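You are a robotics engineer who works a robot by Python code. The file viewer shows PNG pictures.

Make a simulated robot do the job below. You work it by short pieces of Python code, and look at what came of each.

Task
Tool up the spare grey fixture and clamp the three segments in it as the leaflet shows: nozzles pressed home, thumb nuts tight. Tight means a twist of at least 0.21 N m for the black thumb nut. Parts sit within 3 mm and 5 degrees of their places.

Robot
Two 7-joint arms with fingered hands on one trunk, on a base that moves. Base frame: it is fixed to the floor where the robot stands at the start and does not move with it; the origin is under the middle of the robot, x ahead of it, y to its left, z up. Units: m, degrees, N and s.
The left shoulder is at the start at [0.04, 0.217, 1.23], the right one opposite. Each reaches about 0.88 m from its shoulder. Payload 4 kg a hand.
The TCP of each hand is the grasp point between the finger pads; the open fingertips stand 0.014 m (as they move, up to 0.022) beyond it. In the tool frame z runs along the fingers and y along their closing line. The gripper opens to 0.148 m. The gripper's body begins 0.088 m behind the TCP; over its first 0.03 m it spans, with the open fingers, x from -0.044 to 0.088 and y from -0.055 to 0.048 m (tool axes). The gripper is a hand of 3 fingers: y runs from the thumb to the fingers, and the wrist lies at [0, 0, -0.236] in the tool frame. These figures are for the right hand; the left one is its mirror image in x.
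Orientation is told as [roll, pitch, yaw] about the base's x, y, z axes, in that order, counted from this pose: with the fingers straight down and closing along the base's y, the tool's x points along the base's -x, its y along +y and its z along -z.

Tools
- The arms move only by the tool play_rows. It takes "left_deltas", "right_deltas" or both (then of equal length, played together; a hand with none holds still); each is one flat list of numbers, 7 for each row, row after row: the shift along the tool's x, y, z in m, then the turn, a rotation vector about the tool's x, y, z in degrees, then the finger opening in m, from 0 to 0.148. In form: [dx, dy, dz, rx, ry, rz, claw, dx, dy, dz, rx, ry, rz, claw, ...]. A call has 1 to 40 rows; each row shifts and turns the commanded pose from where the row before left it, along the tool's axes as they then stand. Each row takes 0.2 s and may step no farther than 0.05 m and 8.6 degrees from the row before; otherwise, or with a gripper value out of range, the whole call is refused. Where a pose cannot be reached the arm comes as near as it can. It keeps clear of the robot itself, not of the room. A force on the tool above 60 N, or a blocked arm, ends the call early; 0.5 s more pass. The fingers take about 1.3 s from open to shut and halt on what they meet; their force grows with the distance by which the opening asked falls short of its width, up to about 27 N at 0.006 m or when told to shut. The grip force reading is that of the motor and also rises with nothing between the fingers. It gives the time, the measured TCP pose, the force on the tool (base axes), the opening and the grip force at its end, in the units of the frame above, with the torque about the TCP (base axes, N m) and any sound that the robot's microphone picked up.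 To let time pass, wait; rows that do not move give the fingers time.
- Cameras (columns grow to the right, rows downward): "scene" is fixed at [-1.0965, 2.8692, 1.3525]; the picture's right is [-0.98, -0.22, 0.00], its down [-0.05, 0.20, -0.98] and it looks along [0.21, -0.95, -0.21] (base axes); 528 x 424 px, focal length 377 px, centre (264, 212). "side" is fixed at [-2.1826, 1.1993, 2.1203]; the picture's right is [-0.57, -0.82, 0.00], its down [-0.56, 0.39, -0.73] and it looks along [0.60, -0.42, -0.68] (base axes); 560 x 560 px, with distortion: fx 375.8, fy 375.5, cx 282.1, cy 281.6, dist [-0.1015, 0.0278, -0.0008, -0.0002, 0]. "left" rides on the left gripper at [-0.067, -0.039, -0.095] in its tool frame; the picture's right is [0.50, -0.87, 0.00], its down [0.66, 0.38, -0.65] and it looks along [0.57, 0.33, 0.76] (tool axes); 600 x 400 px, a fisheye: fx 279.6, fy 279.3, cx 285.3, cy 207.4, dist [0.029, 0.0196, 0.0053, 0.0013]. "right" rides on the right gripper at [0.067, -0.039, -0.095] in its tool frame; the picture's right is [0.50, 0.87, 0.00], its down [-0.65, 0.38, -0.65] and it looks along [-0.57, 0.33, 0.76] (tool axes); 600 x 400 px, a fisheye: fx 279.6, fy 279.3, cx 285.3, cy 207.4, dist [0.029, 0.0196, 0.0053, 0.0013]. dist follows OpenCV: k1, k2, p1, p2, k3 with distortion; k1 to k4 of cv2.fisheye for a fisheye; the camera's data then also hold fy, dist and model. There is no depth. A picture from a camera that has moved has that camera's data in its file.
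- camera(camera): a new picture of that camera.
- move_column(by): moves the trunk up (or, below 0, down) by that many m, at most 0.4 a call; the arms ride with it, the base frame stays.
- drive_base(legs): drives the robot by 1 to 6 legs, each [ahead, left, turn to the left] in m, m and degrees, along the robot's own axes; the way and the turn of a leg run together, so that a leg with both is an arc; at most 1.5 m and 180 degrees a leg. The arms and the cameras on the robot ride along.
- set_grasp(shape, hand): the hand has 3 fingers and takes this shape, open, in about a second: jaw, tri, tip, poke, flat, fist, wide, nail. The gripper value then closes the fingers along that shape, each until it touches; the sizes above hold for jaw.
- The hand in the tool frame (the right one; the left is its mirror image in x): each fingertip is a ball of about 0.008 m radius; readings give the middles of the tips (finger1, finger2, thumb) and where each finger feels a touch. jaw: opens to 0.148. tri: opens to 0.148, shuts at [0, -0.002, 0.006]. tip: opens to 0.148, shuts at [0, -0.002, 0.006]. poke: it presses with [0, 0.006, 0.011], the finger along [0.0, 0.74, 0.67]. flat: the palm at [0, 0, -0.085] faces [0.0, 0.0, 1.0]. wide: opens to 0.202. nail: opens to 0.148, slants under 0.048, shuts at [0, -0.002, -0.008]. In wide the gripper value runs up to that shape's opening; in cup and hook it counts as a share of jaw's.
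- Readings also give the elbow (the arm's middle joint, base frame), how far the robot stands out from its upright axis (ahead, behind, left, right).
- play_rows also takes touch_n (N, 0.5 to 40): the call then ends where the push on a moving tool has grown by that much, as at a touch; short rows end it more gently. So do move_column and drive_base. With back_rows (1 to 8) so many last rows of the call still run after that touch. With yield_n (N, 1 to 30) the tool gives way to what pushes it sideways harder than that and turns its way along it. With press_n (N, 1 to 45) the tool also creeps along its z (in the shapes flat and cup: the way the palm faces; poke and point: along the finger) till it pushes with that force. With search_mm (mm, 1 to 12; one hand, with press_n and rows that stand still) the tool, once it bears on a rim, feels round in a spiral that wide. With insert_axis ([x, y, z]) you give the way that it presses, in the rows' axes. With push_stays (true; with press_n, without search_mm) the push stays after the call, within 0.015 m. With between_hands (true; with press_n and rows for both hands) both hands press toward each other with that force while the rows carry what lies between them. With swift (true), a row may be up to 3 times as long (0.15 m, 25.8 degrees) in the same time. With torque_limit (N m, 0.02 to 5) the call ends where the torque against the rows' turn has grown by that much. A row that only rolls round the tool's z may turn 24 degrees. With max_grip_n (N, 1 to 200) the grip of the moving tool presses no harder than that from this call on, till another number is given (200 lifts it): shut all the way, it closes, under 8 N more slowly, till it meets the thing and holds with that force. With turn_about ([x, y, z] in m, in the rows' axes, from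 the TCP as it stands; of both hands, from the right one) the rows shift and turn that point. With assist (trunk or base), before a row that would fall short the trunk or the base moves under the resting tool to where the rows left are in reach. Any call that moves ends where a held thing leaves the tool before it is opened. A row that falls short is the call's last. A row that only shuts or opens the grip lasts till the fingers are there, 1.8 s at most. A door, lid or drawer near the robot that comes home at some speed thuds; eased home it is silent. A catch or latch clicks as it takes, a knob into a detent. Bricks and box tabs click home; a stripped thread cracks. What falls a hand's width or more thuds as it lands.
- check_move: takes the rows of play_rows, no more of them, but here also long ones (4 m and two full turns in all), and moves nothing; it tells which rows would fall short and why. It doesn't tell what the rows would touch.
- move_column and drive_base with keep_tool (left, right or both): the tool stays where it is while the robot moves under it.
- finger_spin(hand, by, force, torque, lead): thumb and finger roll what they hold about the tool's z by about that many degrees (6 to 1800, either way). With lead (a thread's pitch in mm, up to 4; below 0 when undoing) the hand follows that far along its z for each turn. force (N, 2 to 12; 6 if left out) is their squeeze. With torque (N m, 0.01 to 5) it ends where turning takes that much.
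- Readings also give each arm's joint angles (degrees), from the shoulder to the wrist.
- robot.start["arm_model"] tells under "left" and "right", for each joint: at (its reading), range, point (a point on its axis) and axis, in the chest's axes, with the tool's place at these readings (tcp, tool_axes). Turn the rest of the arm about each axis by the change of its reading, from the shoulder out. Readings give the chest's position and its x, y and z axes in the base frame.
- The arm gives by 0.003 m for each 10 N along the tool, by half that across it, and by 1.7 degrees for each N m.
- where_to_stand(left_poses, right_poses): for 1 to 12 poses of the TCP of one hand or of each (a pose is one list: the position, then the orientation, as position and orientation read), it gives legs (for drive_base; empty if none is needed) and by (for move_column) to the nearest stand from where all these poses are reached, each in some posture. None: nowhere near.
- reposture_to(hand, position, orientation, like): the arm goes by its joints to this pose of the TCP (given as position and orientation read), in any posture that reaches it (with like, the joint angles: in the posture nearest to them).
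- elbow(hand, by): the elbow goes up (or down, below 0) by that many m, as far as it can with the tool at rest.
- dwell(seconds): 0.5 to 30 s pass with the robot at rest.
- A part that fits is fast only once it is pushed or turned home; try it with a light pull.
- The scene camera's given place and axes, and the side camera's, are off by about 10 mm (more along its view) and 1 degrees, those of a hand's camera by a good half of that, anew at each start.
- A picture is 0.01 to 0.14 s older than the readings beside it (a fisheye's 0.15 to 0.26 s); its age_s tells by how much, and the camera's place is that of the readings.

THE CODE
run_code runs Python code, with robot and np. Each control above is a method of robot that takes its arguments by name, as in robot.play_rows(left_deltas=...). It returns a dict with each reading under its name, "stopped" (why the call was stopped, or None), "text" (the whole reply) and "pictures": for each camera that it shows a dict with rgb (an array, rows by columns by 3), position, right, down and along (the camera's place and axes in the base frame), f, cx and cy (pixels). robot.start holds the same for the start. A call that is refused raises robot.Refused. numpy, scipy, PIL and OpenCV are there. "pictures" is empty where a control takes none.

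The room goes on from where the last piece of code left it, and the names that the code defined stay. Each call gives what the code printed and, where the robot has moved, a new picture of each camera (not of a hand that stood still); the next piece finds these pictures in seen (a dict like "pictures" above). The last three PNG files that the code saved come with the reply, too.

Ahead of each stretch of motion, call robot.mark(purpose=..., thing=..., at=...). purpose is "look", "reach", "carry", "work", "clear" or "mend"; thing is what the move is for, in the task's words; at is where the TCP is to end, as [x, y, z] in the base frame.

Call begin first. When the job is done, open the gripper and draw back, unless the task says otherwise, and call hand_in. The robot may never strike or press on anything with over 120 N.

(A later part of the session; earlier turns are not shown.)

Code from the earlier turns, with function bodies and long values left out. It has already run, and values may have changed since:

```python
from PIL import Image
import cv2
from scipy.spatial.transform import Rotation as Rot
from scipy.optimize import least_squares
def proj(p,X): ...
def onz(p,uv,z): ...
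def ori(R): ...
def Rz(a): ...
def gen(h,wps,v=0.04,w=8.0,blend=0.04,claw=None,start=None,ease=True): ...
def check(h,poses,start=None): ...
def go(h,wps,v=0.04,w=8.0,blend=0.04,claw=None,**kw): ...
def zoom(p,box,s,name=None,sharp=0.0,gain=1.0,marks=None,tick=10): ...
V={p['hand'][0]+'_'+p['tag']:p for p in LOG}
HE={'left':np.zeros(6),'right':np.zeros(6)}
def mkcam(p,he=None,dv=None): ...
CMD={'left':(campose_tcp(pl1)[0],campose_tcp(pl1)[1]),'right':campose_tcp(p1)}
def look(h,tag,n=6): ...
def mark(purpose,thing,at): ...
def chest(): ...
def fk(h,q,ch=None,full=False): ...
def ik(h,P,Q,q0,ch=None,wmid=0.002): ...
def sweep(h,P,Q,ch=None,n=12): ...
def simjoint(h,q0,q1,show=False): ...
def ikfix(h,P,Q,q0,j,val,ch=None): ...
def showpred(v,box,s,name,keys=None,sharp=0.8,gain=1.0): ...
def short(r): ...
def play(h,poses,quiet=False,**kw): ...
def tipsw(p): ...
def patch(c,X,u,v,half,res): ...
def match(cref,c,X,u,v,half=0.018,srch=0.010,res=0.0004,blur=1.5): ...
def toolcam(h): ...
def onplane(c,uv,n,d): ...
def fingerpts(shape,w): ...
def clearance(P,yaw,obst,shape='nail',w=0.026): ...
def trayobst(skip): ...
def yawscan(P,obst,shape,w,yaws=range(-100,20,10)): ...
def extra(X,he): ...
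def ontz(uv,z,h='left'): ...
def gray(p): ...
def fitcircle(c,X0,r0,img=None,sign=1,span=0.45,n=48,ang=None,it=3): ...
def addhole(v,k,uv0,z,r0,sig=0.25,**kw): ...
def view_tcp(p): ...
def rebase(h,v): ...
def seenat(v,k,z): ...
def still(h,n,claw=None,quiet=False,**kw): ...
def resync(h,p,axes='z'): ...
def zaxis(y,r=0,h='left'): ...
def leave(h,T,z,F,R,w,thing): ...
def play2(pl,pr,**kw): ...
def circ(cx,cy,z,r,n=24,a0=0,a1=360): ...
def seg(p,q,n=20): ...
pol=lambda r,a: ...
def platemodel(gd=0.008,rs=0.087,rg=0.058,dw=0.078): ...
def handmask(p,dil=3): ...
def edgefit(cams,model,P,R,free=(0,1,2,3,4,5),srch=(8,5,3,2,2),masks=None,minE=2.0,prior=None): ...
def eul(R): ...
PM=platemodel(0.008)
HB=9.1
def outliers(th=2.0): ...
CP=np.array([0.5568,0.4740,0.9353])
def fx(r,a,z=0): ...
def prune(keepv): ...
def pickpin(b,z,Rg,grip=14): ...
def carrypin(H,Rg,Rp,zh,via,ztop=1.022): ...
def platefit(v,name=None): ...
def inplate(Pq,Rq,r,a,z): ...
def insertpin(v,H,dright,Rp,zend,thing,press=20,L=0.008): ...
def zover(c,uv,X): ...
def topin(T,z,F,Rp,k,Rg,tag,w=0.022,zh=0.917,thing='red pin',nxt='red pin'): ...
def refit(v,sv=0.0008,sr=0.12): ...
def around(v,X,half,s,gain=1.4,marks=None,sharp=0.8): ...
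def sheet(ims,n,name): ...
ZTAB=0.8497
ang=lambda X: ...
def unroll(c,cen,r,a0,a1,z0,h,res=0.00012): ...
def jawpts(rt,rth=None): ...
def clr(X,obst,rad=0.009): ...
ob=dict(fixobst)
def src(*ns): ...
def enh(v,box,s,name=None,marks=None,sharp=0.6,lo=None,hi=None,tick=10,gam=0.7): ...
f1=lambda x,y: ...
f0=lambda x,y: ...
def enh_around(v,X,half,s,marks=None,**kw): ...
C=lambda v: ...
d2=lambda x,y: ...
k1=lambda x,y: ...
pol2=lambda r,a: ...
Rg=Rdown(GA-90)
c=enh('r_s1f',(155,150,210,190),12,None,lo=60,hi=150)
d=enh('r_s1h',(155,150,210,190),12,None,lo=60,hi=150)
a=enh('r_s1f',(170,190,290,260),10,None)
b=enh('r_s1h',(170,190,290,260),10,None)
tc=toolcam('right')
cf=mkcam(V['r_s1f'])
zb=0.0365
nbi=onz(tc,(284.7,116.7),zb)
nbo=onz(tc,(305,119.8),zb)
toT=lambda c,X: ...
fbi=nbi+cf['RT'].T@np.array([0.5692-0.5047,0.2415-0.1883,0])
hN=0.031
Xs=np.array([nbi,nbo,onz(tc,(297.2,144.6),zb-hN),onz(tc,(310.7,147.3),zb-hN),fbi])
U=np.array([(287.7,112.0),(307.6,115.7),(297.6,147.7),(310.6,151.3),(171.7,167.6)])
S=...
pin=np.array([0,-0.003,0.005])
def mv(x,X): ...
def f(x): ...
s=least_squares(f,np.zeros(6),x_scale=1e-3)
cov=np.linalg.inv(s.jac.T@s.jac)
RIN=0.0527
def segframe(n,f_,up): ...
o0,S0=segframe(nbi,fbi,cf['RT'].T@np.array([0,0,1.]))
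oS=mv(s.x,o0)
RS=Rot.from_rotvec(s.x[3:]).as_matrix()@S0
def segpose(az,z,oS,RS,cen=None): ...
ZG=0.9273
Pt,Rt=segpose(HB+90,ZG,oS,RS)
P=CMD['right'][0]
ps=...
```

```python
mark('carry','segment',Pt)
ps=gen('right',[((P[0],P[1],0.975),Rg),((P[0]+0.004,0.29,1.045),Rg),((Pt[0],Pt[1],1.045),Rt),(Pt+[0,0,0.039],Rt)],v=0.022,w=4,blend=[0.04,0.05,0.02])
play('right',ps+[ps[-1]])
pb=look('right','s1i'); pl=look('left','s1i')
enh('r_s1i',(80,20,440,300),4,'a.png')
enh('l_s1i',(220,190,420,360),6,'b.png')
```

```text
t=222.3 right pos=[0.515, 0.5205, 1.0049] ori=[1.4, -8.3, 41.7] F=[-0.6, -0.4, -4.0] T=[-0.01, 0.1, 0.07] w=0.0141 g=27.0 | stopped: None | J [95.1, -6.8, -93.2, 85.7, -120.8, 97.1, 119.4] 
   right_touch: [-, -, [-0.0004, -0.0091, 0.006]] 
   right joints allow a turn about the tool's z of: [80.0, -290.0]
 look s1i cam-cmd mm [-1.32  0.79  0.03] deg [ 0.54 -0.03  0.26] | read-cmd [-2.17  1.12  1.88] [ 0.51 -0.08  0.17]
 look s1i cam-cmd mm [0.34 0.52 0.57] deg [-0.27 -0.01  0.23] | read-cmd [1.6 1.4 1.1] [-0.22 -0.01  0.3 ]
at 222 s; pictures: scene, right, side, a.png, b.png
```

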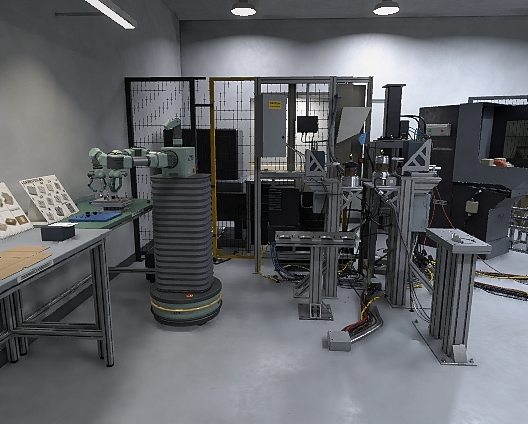

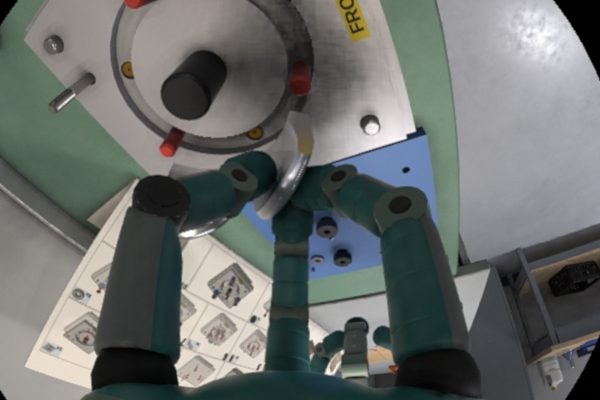

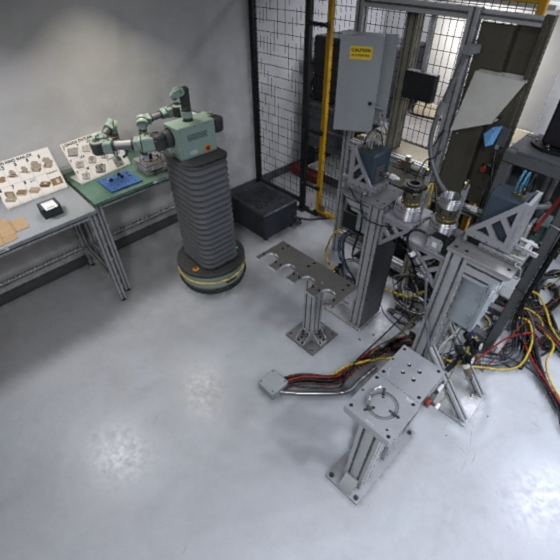

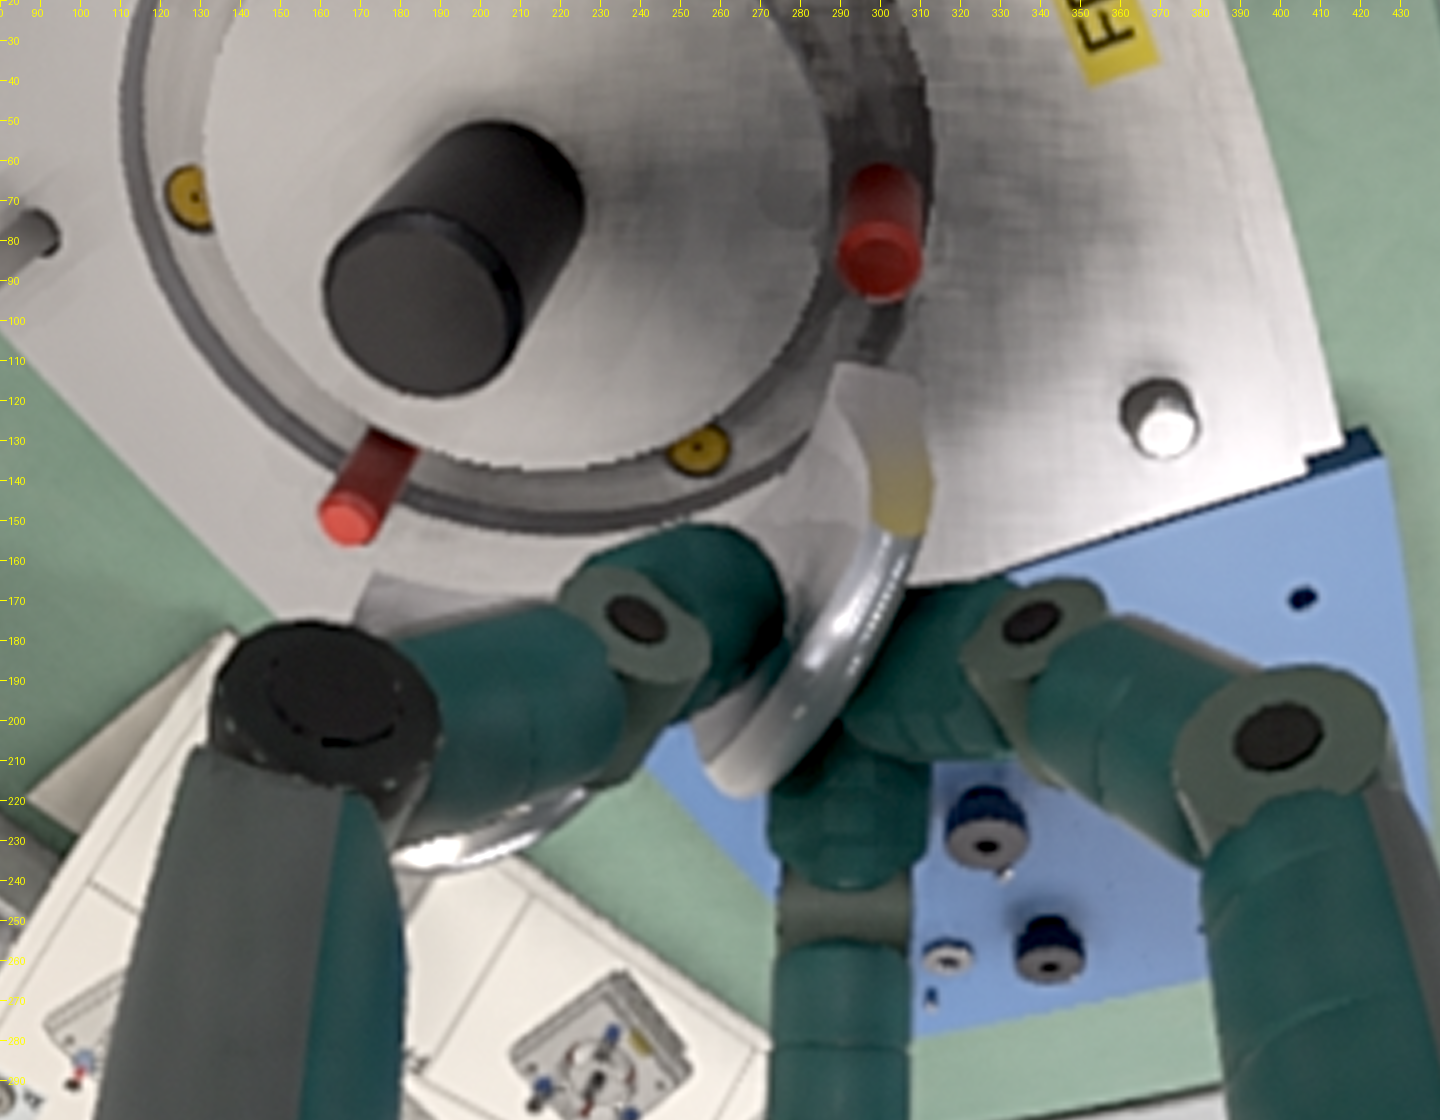

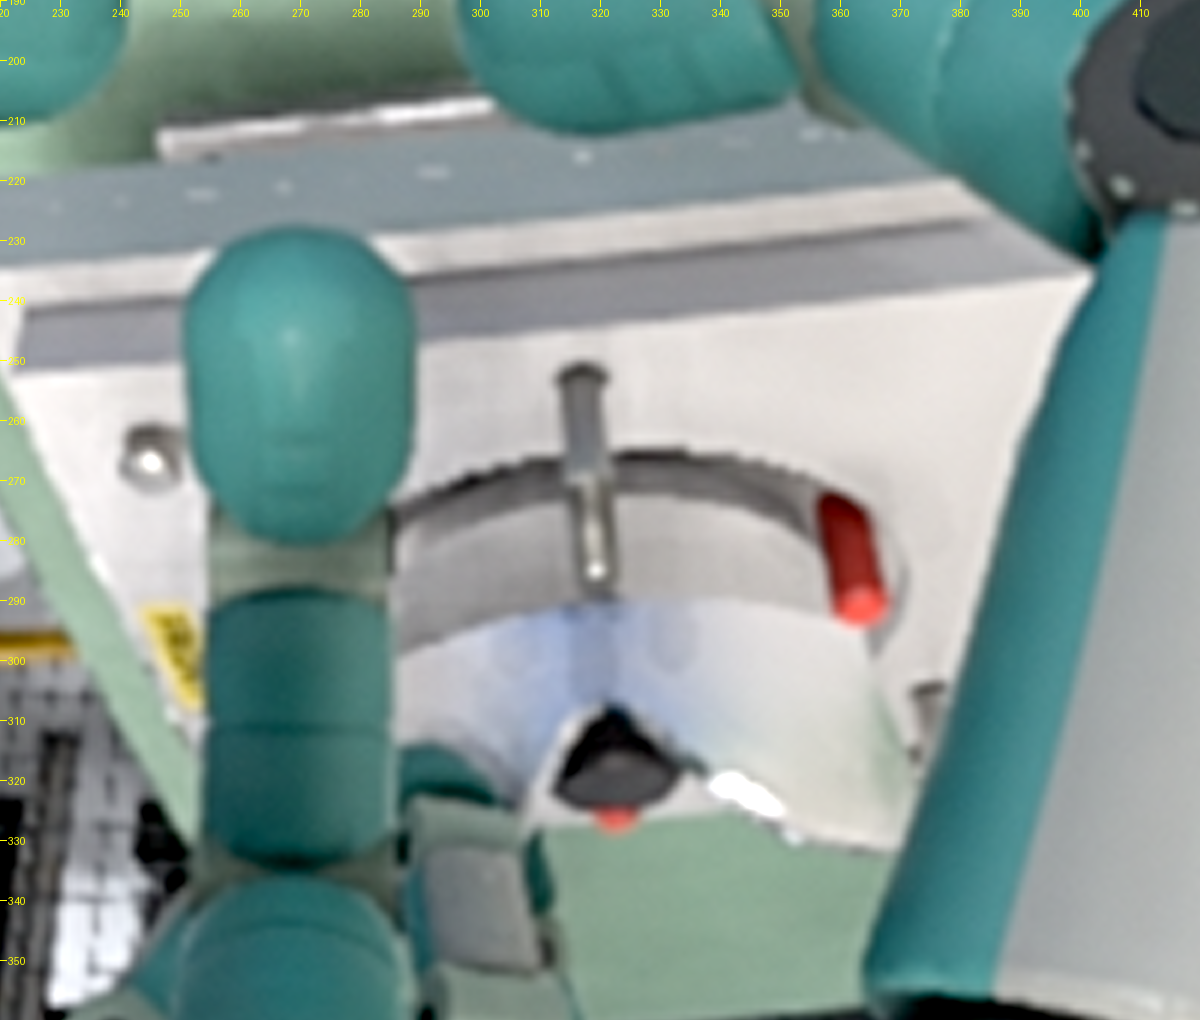

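```python
a=enh('r_s1i',(270,100,325,160),12,None,lo=30,hi=200); c=enh('r_s1i',(155,135,210,195),12,None,lo=60,hi=220)
d=enh('r_s1i',(170,200,280,245),12,None)
W=Image.new('RGB',(1320,720+540)); W.paste(a,(0,0)); W.paste(c,(660,0)); W.paste(d,(0,720)); W.save('a.png')
cc=mkcam(V['r_s1i']); m=handmask(cc); s_=cc['f32']; m|=cv2.dilate(((s_[...,0]>1.8*s_[...,1])).astype(np.uint8),np.ones((5,5)))>0
m[110:,270:320]=True
Pq,Rq,q=edgefit([cc],PM,CP,Rz(HB),masks=[m],srch=(6,4,2,2),free=(0,1,2,5)); print(Pq-CP,eul(Rq),q)
Pq6,Rq6,q=edgefit([cc],PM,Pq,Rq,masks=[m],srch=(3,2,2)); print(Pq6-CP,eul(Rq6),q)
zoom(V['r_s1i'],(10,0,450,200),3.3,'b.png',0.5,gain=1.2,marks=proj(cc,PM[0]@Rq6.T+Pq6))
```

```text
[-0.0004  0.0011 -0.0046] [0.   0.   9.05] (108, 146, 0.31)
[-0.0004  0.0011 -0.0047] [ 0.2  -0.14  9.07] (104, 145, 0.28)
at 222 s; pictures: a.png, b.png
```

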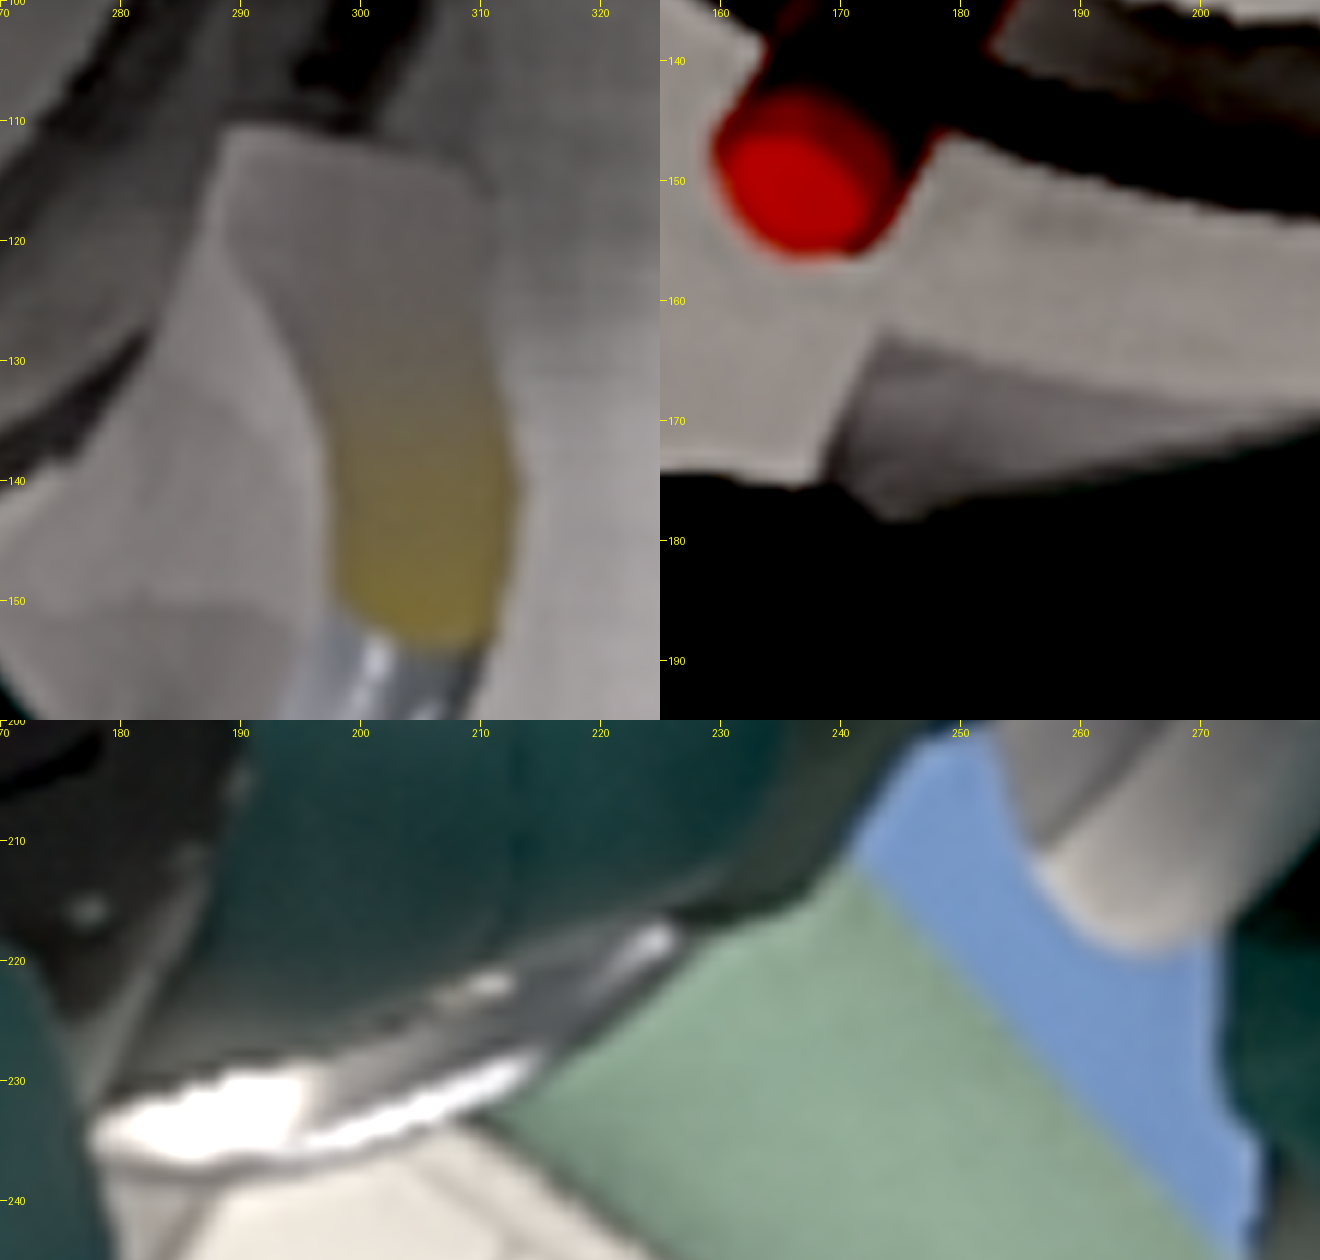

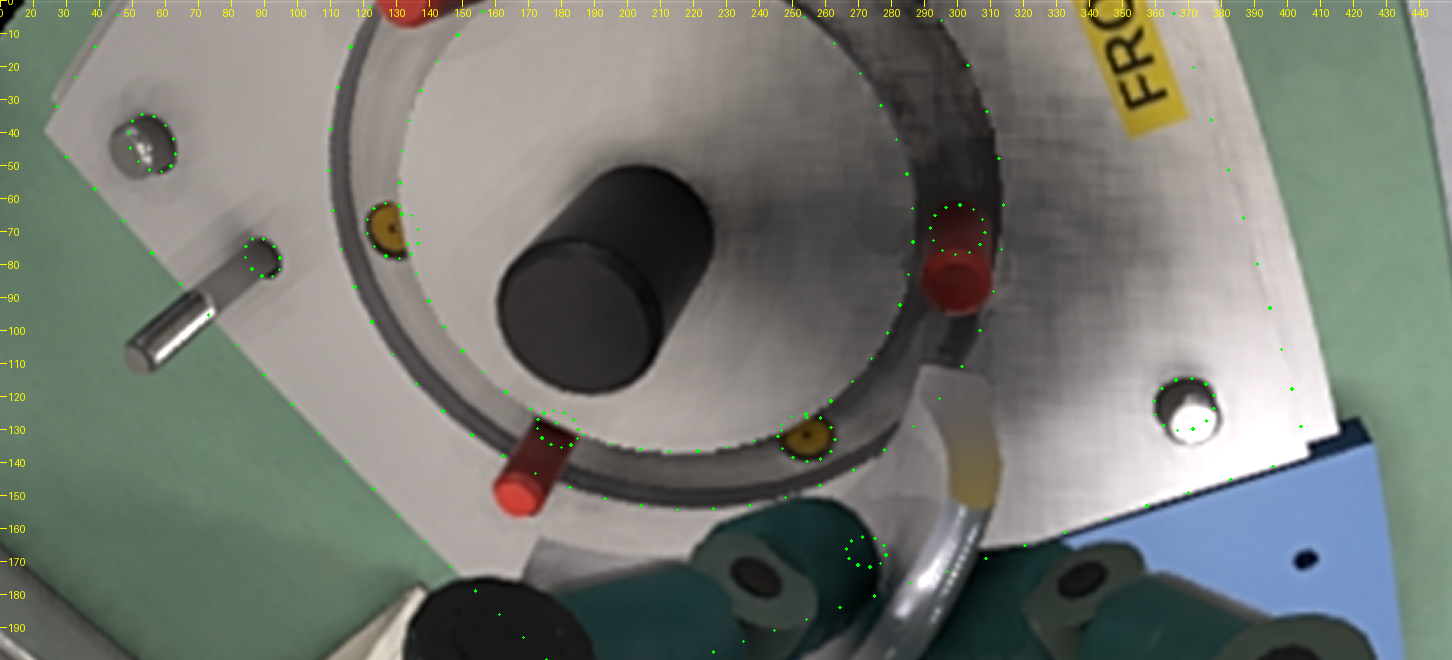

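```python
HE['right']=HE['right'].copy(); print(HE['right']); HE['right'][2]-=0.0037
tc=toolcam('right')
nbi=onz(tc,(284.7,116.7),zb); nbo=onz(tc,(305,119.8),zb); cf=mkcam(V['r_s1f'])
fbi=nbi+cf['RT'].T@np.array([0.5692-0.5047,0.2415-0.1883,0])
Xs=np.array([nbi,nbo,onz(tc,(297.2,144.6),zb-hN),onz(tc,(310.7,147.3),zb-hN),fbi])
SX=[onz(tc,(185,252.5),zb-0.044),onz(tc,(215,241),zb-0.040),onz(tc,(264,221.3),zb-0.040)]; SN=[(0,1),(0.45,0.89),(0,1)]
def inhand(U,SU,sig=(0.4,0.5,0.6,0.6,0.8)):
    def f(x):
        e=(proj(tc,mv(x,Xs))-U)/np.array(sig)[:,None]
        return np.r_[e.ravel(),[(proj(tc,mv(x,X))-u)@np.array(n)/0.5 for X,u,n in zip(SX,SU,SN)],x[:3]/0.001]
    s=least_squares(f,np.zeros(6),x_scale=1e-3); print(np.round(s.x[:3]*1000,2),np.round(np.degrees(s.x[3:]),2),np.round(s.fun,1)); return s.x
x1=inhand(U,[(187,244),(217,232.3),(266,220)])
x2=inhand(np.array([(288.7,110.4),(309.2,113.8),(297.8,150.2),(310.7,153.7),(173.3,162.6)]),[(188,238.7),(218,228.8),(265.5,219.7)])
o0,S0=segframe(nbi,fbi,cf['RT'].T@np.array([0,0,1.]))
oS=mv(x2,o0); RS=Rot.from_rotvec(x2[3:]).as_matrix()@S0
cc=mkcam(V['r_s1i'])
Pq,Rq,q=edgefit([cc],PM,CP,Rz(HB),masks=[m],srch=(4,2,2),free=(0,1,2,5)); print(Pq-CP,eul(Rq),q)
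def report(cc,Pq,Rq,oS,RS,a0):
    for nm,r_,a in(('ccw in',RIN,52.5),('ccw out',RIN+0.0107,52.5),('mid in',RIN,0),('mid out',RIN+0.0107,0),('cw in',RIN,-52.5),('cw out',RIN+0.0107,-52.5)):
        X=Rq.T@(cc['T']+cc['RT']@(oS+RS@np.r_[pol2(r_,a),0])-Pq)
        print(nm,'r %.1f da %.2f h %.1f'%(np.hypot(*X[:2])*1000,(np.degrees(np.arctan2(X[1],X[0]))-a0-a+180)%360-180,(X[2]+0.008)*1000))
report(cc,Pq,Rq,oS,RS,90)
cl=mkcam(V['l_s1i']); ml=handmask(cl); ml[288:]=True
Pl,Rl,q=edgefit([cl],PM,CP,Rz(HB),masks=[ml],srch=(4,2,2),free=(0,1,2)); print(Pl-CP,q)
Wd=lambda X:Pl+Rl@Rq.T@(cc['T']+cc['RT']@(oS+RS@X)-Pq)
mk=[Wd(np.r_[pol2(RIN+0.0107,a),0]) for a in np.linspace(-52.5,52.5,22)]+[Wd(np.r_[pol2(0.064,-52.5),h_]) for h_ in(0.01,0.02,0.03,0.04)]+[Wd(np.r_[pol2(0.061,0),0.0215])]
enh('l_s1i',(270,240,390,345),10,'a.png',marks=proj(cl,np.r_[np.array(mk),PM[0]@Rl.T+Pl]))
```

```text
[ 0.0016  0.0003 -0.0048  0.0002 -0.0057 -0.0082]
[ 0.16 -0.42 -0.7 ] [1.06 7.22 0.48] [-1.1  0.7  1.2  0.5 -0.9  0.3  0.5 -0.7 -0.5 -2.  -0.1  1.9 -1.5  0.2 -0.4 -0.7]
[ 0.02 -0.38 -0.89] [ 1.89 11.3   0.49] [-0.4  0.2  1.3  1.2 -1.5  0.5  0.3 -0.2 -0.6 -2.3  1.5  1.6 -3.2  0.  -0.4 -0.9]
[-0.0008  0.0007 -0.001 ] [0.   0.   9.05] (108, 146, 0.31)
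ccw in r 53.4 da 0.89 h 42.6
ccw out r 64.1 da 0.75 h 42.8
mid in r 52.5 da 1.29 h 39.9
mid out r 63.2 da 1.10 h 39.4
cw in r 51.7 da 0.66 h 38.8
cw out r 62.4 da 0.56 h 38.1
[-0.0006  0.0021  0.0023] (54, 94, 0.51)
at 222 s; pictures: a.png
```

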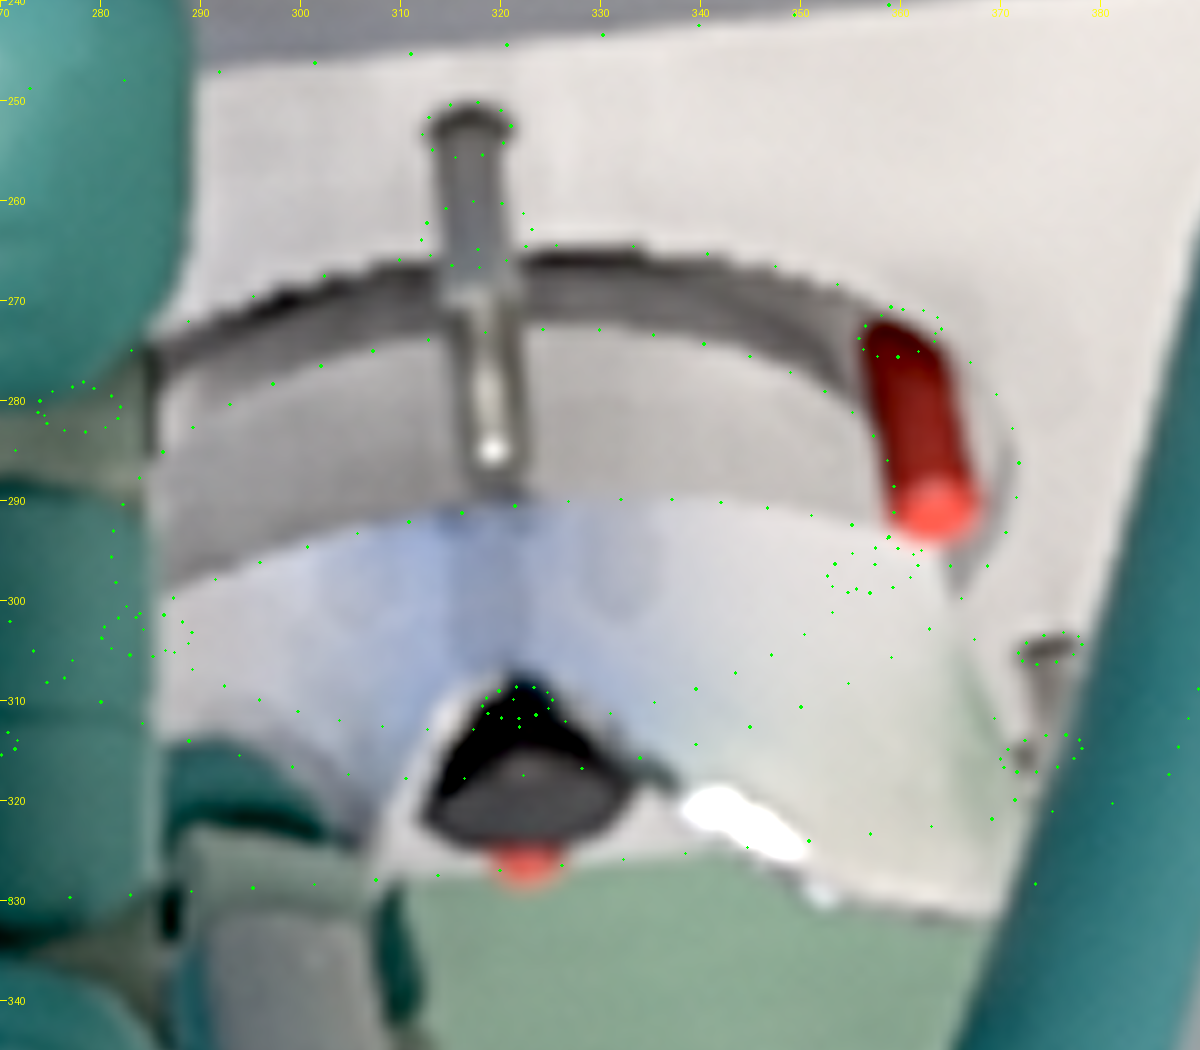

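```python
FOOT=np.array([np.r_[pol2(RIN+0.0053,a),0] for a in(-52.5,-52.5,-25,0,25,52.5,52.5)])
def segtarget(cc,Pq,Rq,oS,RS,a0,hlow):
    """shift and yaw of the tool that put the foot over its place, lowest point hlow over the floor"""
    W=(FOOT@RS.T+oS)@cc['RT'].T+cc['T']; D=FOOT@(Rq@Rz(a0)).T+Pq+[0,0,-0.008]
    f=lambda x:(((W-cc['T'])@Rz(x[2]).T+cc['T'])[:,:2]+x[:2]-D[:,:2]).ravel()
    x=least_squares(f,np.zeros(3),x_scale=[1e-3,1e-3,1]).x
    return np.array([x[0],x[1],D[0,2]+hlow-W[:,2].min()]),x[2]
dP,dy=segtarget(cc,Pq,Rq,oS,RS,90,0.017); print(dP,dy)
P,R=CMD['right']; P1=P+dP; R1=Rz(dy)@R
mark('carry','segment',P1-[0,0,0.021])
go('right',[((P1[0],P1[1],P[2]-0.007),R1),(P1,R1)],v=0.004,blend=[0.003],touch_n=2.5)
still('right',1,quiet=True)
pb=look('right','s1j'); pl=look('left','s1j')
enh('r_s1j',(140,60,340,250),6,'a.png',lo=30,hi=220)
enh('l_s1j',(270,240,390,345),9,'b.png')
```

```text
[ 0.0011  0.0004 -0.0214] -0.04018637301482073
t=224.1 right pos=[0.5167, 0.5194, 0.9836] ori=[1.4, -8.3, 41.8] F=[0.0, 0.4, -2.9] T=[0.01, 0.13, 0.05] w=0.0141 g=26.9 | stopped: None | J [92.9, -6.7, -94.5, 85.7, -122.2, 95.5, 120.2] 
   right_touch: [-, -, [-0.0006, -0.0092, 0.0057]] 
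   right joints allow a turn about the tool's z of: [70.0, -290.0]
 look s1j cam-cmd mm [-1.46 -0.13  0.63] deg [0.6  0.   0.28] | read-cmd [-1.59 -0.37  1.91] [ 0.51 -0.08  0.31]
 look s1j cam-cmd mm [0.26 0.7  0.49] deg [-0.29 -0.01  0.23] | read-cmd [1.5 1.6 1. ] [-0.27  0.07  0.3 ]
at 224 s; pictures: scene, right, side, a.png, b.png
```

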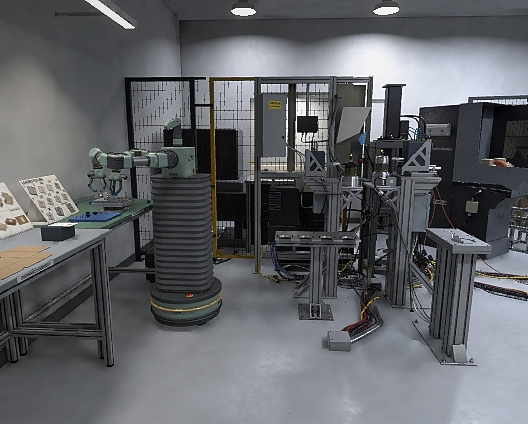

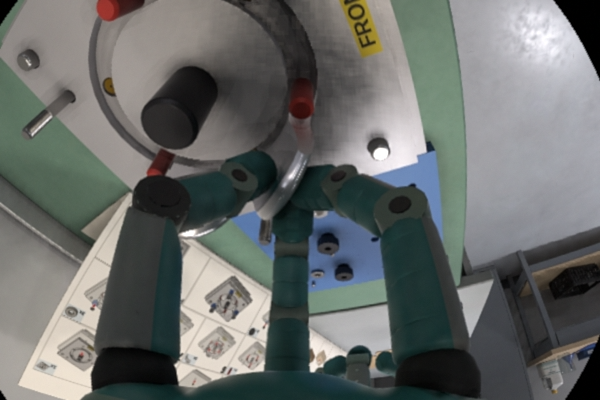

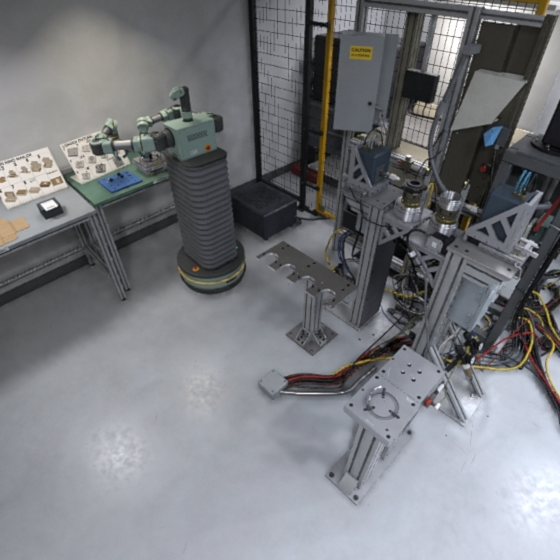

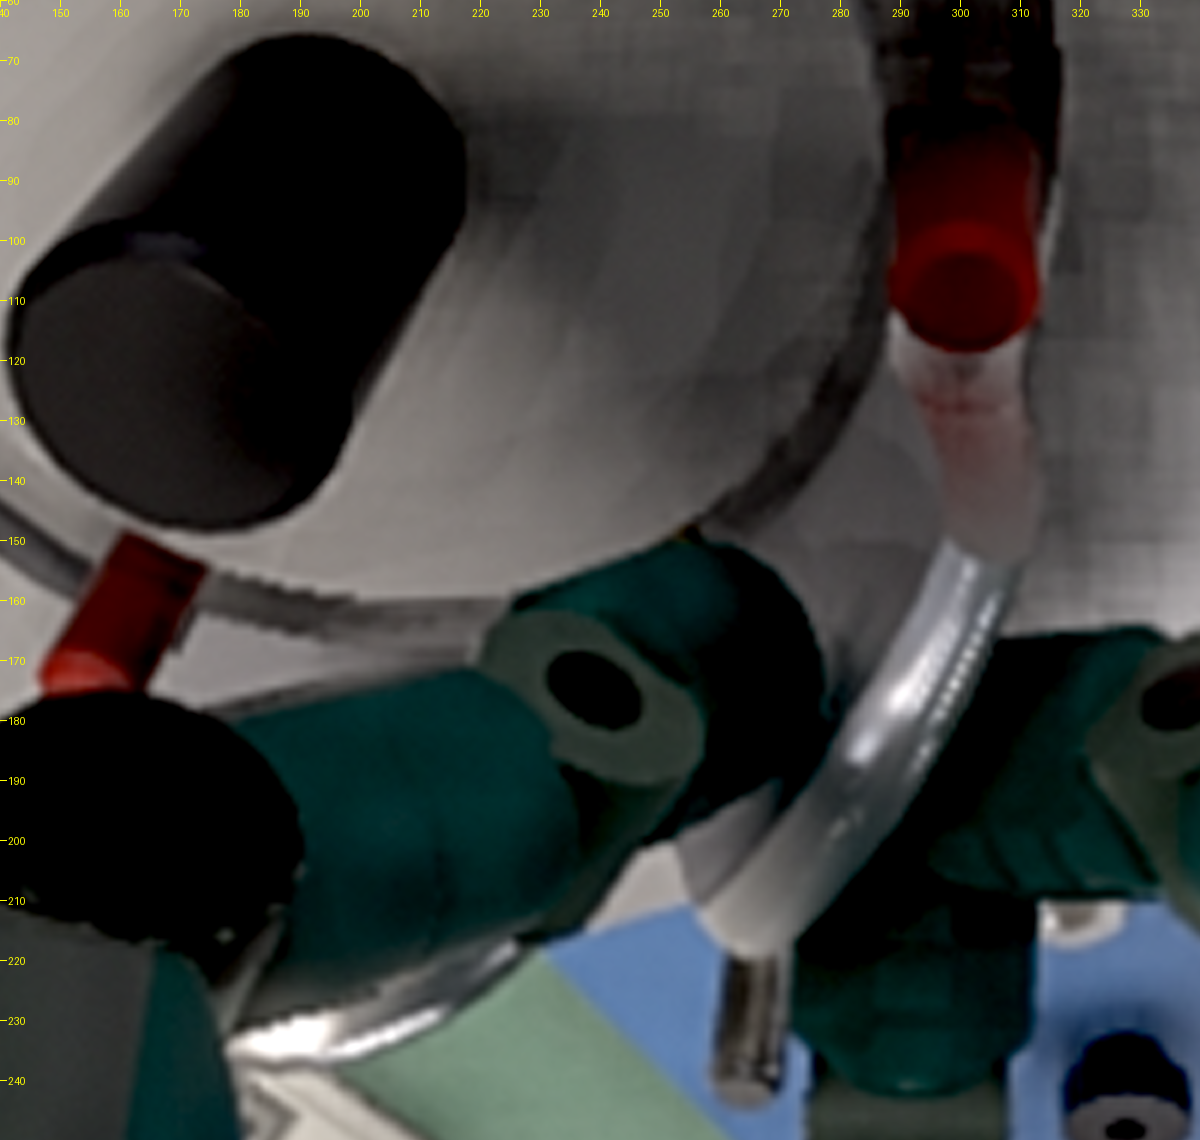

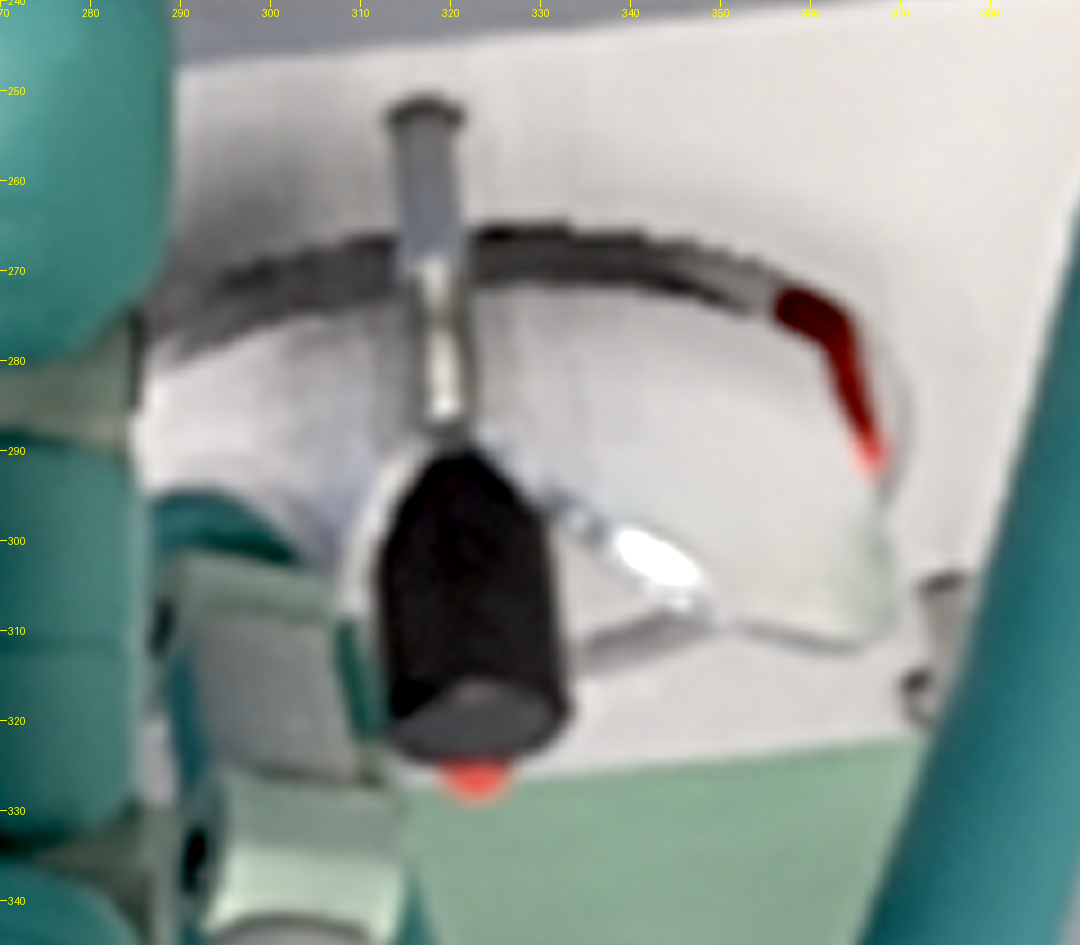

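```python
def rplate(v,boxes=(),srch=(4,2,2)):
    cc=mkcam(V[v]); m=handmask(cc); s_=cc['f32']; m|=cv2.dilate(((s_[...,0]>1.8*s_[...,1])).astype(np.uint8),np.ones((5,5)))>0
    for x0,y0,x1,y1 in boxes: m[y0:y1,x0:x1]=True
    Pq,Rq,q=edgefit([cc],PM,CP,Rz(HB),masks=[m],srch=srch,free=(0,1,2,5)); print('plate',np.round((Pq-CP)*1000,1),eul(Rq),q); return cc,Pq,Rq
cc,Pq,Rq=rplate('r_s1j',[(270,105,320,400),(0,155,280,400)])
report(cc,Pq,Rq,oS,RS,90)
dP,dy=segtarget(cc,Pq,Rq,oS,RS,90,0.0); print(dP,dy)
# after levelling about the pinch
def levelled(cc,oS,RS):
    up=cc['RT'].T@np.array([0,0,1.]); ax=np.cross(RS[:,2],up); Q=Rot.from_rotvec(ax/np.linalg.norm(ax)*np.arcsin(np.linalg.norm(ax))).as_matrix()
    return pin+Q@(oS-pin),Q@RS
oL,RL=levelled(cc,oS,RS); dP2,dy2=segtarget(cc,Pq,Rq,oL,RL,90,0.0); print(dP2,dy2)
def jawpts2(rt,rth,dy_=0.0):
    out=[]
    for (a,b),r_,o in zip(((-0.866,0.5),(0.866,0.5),(0,-1)),(rt,rt,rth),(dy_,dy_,0)):
        prof=[(r_,0.005),(0.040+(r_-0.0225)*1.1,-0.008),(0.052+(r_-0.0225)*0.6,-0.041),(0.038,-0.088)]
        pr=np.concatenate([np.linspace(prof[i],prof[i+1],10) for i in range(3)]); out.append(np.c_[pr[:,0]*a,pr[:,0]*b+o,pr[:,1]])
    return np.concatenate(out)
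Tf=cc['T']+dP2-(Pq-CP)
for a in((0.007,0.014,0.004),(0.016,0.016,0),(0.018,0.018,0),(0.02,0.02,0)):
    print(a,{k:round(v*1000,1) for k,v in clr(Tf+jawpts2(*a)@cc['RT'].T,ob).items()})
```

```text
plate [-0.3  1.   3.3] [0.   0.   8.98] (81, 115, 0.29)
ccw in r 52.5 da 1.12 h 17.1
ccw out r 63.1 da 0.96 h 17.2
mid in r 51.8 da 0.62 h 14.3
mid out r 62.5 da 0.55 h 13.9
cw in r 51.8 da -0.33 h 13.2
cw out r 62.5 da -0.24 h 12.5
[ 0.0004  0.001  -0.0128] -0.14856643504010744
[-0.0009 -0.0004 -0.0158] -0.1956899691418099
(0.007, 0.014, 0.004) {'st1': np.float64(13.4), 'st2': np.float64(89.7), 'st3': np.float64(71.2), 'kn': np.float64(3.4), 'pA': np.float64(54.6), 'pB': np.float64(10.9), 'pC': np.float64(67.0)}
(0.016, 0.016, 0) {'st1': np.float64(6.5), 'st2': np.float64(88.7), 'st3': np.float64(71.0), 'kn': np.float64(1.5), 'pA': np.float64(53.6), 'pB': np.float64(6.4), 'pC': np.float64(65.7)}
(0.018, 0.018, 0) {'st1': np.float64(5.0), 'st2': np.float64(87.7), 'st3': np.float64(70.8), 'kn': np.float64(-0.2), 'pA': np.float64(52.7), 'pB': np.float64(6.2), 'pC': np.float64(64.2)}
(0.02, 0.02, 0) {'st1': np.float64(3.6), 'st2': np.float64(86.6), 'st3': np.float64(70.7), 'kn': np.float64(-1.9), 'pA': np.float64(51.8), 'pB': np.float64(6.1), 'pC': np.float64(62.8)}
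at 224 s; pictures: none, as the robot has not moved
```

```python
zoom(V['r_s1j'],(0,0,450,200),3.2,'a.png',0.5,gain=1.2,marks=proj(cc,PM[0]@Rq.T+Pq))
ci=mkcam(V['r_s1i']); Pi=CP+np.array([-0.0008,0.0007,-0.001])
zoom(V['r_s1j'],(0,0,450,200),3.2,'b.png',0.5,gain=1.2,marks=proj(cc,PM[0]@Rq.T+Pi))
X=PM[0]; r_=np.hypot(X[:,0],X[:,1]); print(len(X),np.unique(np.round(X[:,2],4)),X[:,0].min(),X[:,0].max(),X[:,1].min(),X[:,1].max())
```

```text
302 [-0.008  0.   ] -0.1 0.1 -0.1 0.1
at 224 s; pictures: a.png, b.png
```

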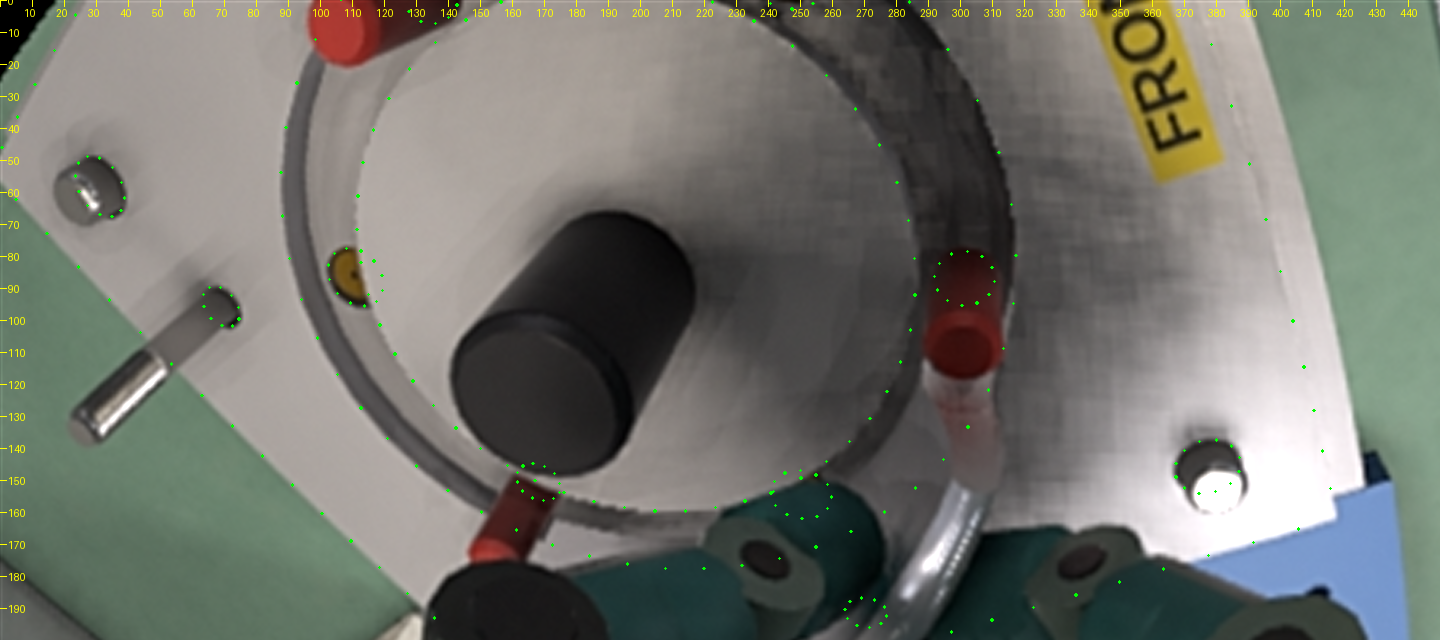

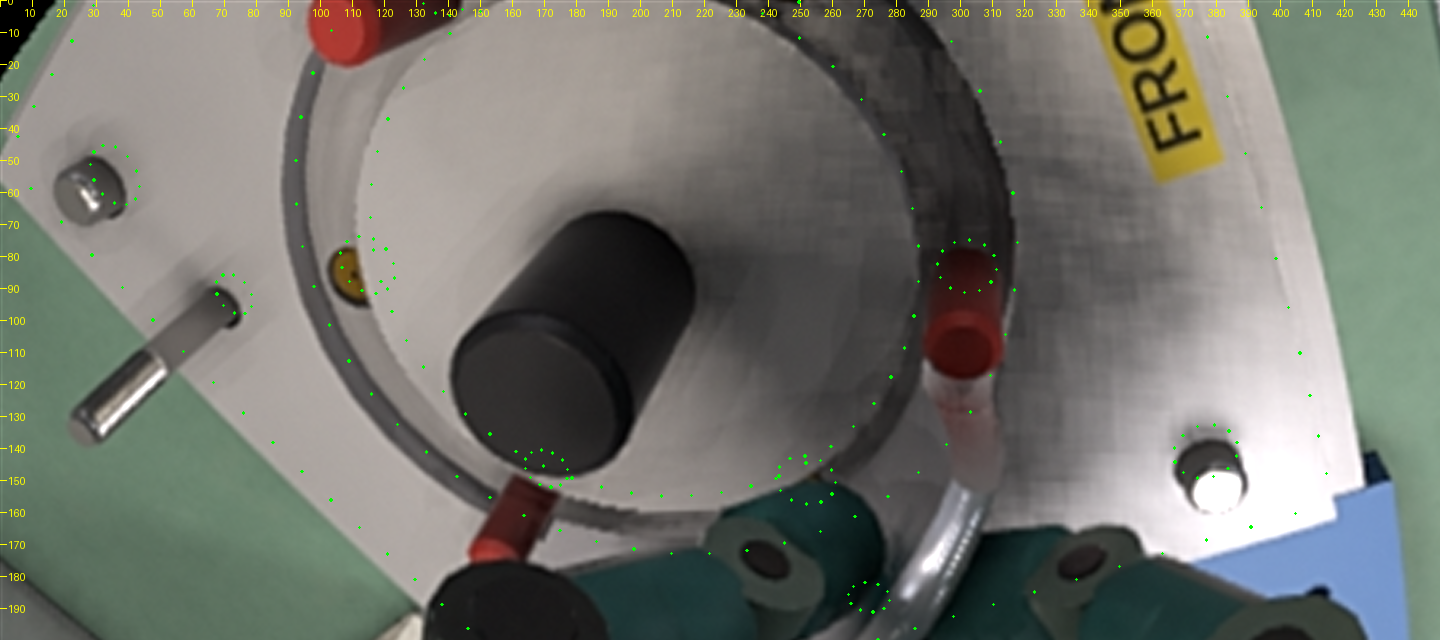

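```python
print([ (v,V[v].get('age_s')) for v in ['r_s1i','r_s1j','l_s1j','l_r3c']])
HE['right'][2]+=0.0037; tc=toolcam('right')
nbi=onz(tc,(284.7,116.7),zb); nbo=onz(tc,(305,119.8),zb); cf=mkcam(V['r_s1f'])
fbi=nbi+cf['RT'].T@np.array([0.5692-0.5047,0.2415-0.1883,0])
Xs=np.array([nbi,nbo,onz(tc,(297.2,144.6),zb-hN),onz(tc,(310.7,147.3),zb-hN),fbi])
SX=[onz(tc,(185,252.5),zb-0.044),onz(tc,(215,241),zb-0.040),onz(tc,(264,221.3),zb-0.040)]
x2=inhand(np.array([(288.7,110.4),(309.2,113.8),(297.8,150.2),(310.7,153.7),(173.3,162.6)]),[(188,238.7),(218,228.8),(265.5,219.7)])
o0,S0=segframe(nbi,fbi,cf['RT'].T@np.array([0,0,1.]))
oS=mv(x2,o0); RS=Rot.from_rotvec(x2[3:]).as_matrix()@S0
cc,Pq,Rq=rplate('r_s1j',[(270,105,320,400),(0,155,280,400)])
report(cc,Pq,Rq,oS,RS,90)
dP,dy=segtarget(cc,Pq,Rq,oS,RS,90,0.0); print(dP,dy)
oL,RL=levelled(cc,oS,RS); dP2,dy2=segtarget(cc,Pq,Rq,oL,RL,90,0.0); print(dP2,dy2)
Tf=cc['T']+dP2-(Pq-CP); print(Tf)
for a in((0.007,0.014,0.004),(0.016,0.016,0),(0.018,0.018,0),(0.02,0.02,0)):
    print(a,{k:float(round(v*1000,1)) for k,v in clr(Tf+jawpts2(*a)@cc['RT'].T,ob).items()})
Pl,Rl=CP+np.array([-0.0006,0.0021,0.0023]),Rz(HB); cl=mkcam(V['l_s1j'])
Wd=lambda X:Pl+Rl@Rq.T@(cc['T']+cc['RT']@(oS+RS@X)-Pq)
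mk=[Wd(np.r_[pol2(RIN+0.0107,a),0]) for a in np.linspace(-52.5,52.5,22)]+[Wd(np.r_[pol2(0.064,-52.5),h_]) for h_ in(0.01,0.02,0.03,0.04)]+[Wd(np.r_[pol2(0.061,0),0.0215])]
enh('l_s1j',(270,240,390,345),10,'a.png',marks=proj(cl,np.array(mk)))
```

```text
[('r_s1i', 0.226), ('r_s1j', 0.237), ('l_s1j', 0.178), ('l_r3c', 0.179)]
[-0.2  -0.22  0.07] [ 1.49 11.48  0.16] [ 0.4 -0.1  1.8  0.9 -2.   0.6 -0.3 -0.  -1.7 -1.2  1.1  1.9 -3.3 -0.2 -0.2  0.1]
plate [ 0.   1.4 -0.3] [0.   0.   8.98] (81, 114, 0.28)
ccw in r 52.5 da 2.94 h 19.9
ccw out r 63.2 da 2.53 h 20.1
mid in r 50.8 da 1.91 h 16.9
mid out r 61.5 da 1.68 h 16.5
cw in r 50.5 da -0.37 h 15.5
cw out r 61.2 da -0.21 h 14.8
[ 0.0013  0.0025 -0.0151] -0.5080876164059172
[-0.0002  0.0011 -0.0186] -0.5564173693420617
[0.5172 0.5193 0.964 ]
(0.007, 0.014, 0.004) {'st1': 12.8, 'st2': 90.0, 'st3': 72.4, 'kn': 4.2, 'pA': 54.3, 'pB': 12.3, 'pC': 68.2}
(0.016, 0.016, 0) {'st1': 5.8, 'st2': 89.0, 'st3': 72.2, 'kn': 2.4, 'pA': 53.3, 'pB': 7.6, 'pC': 66.9}
(0.018, 0.018, 0) {'st1': 4.4, 'st2': 87.9, 'st3': 72.0, 'kn': 0.7, 'pA': 52.4, 'pB': 7.3, 'pC': 65.4}
(0.02, 0.02, 0) {'st1': 3.1, 'st2': 86.9, 'st3': 71.8, 'kn': -1.2, 'pA': 51.5, 'pB': 7.2, 'pC': 64.0}
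at 224 s; pictures: a.png
```

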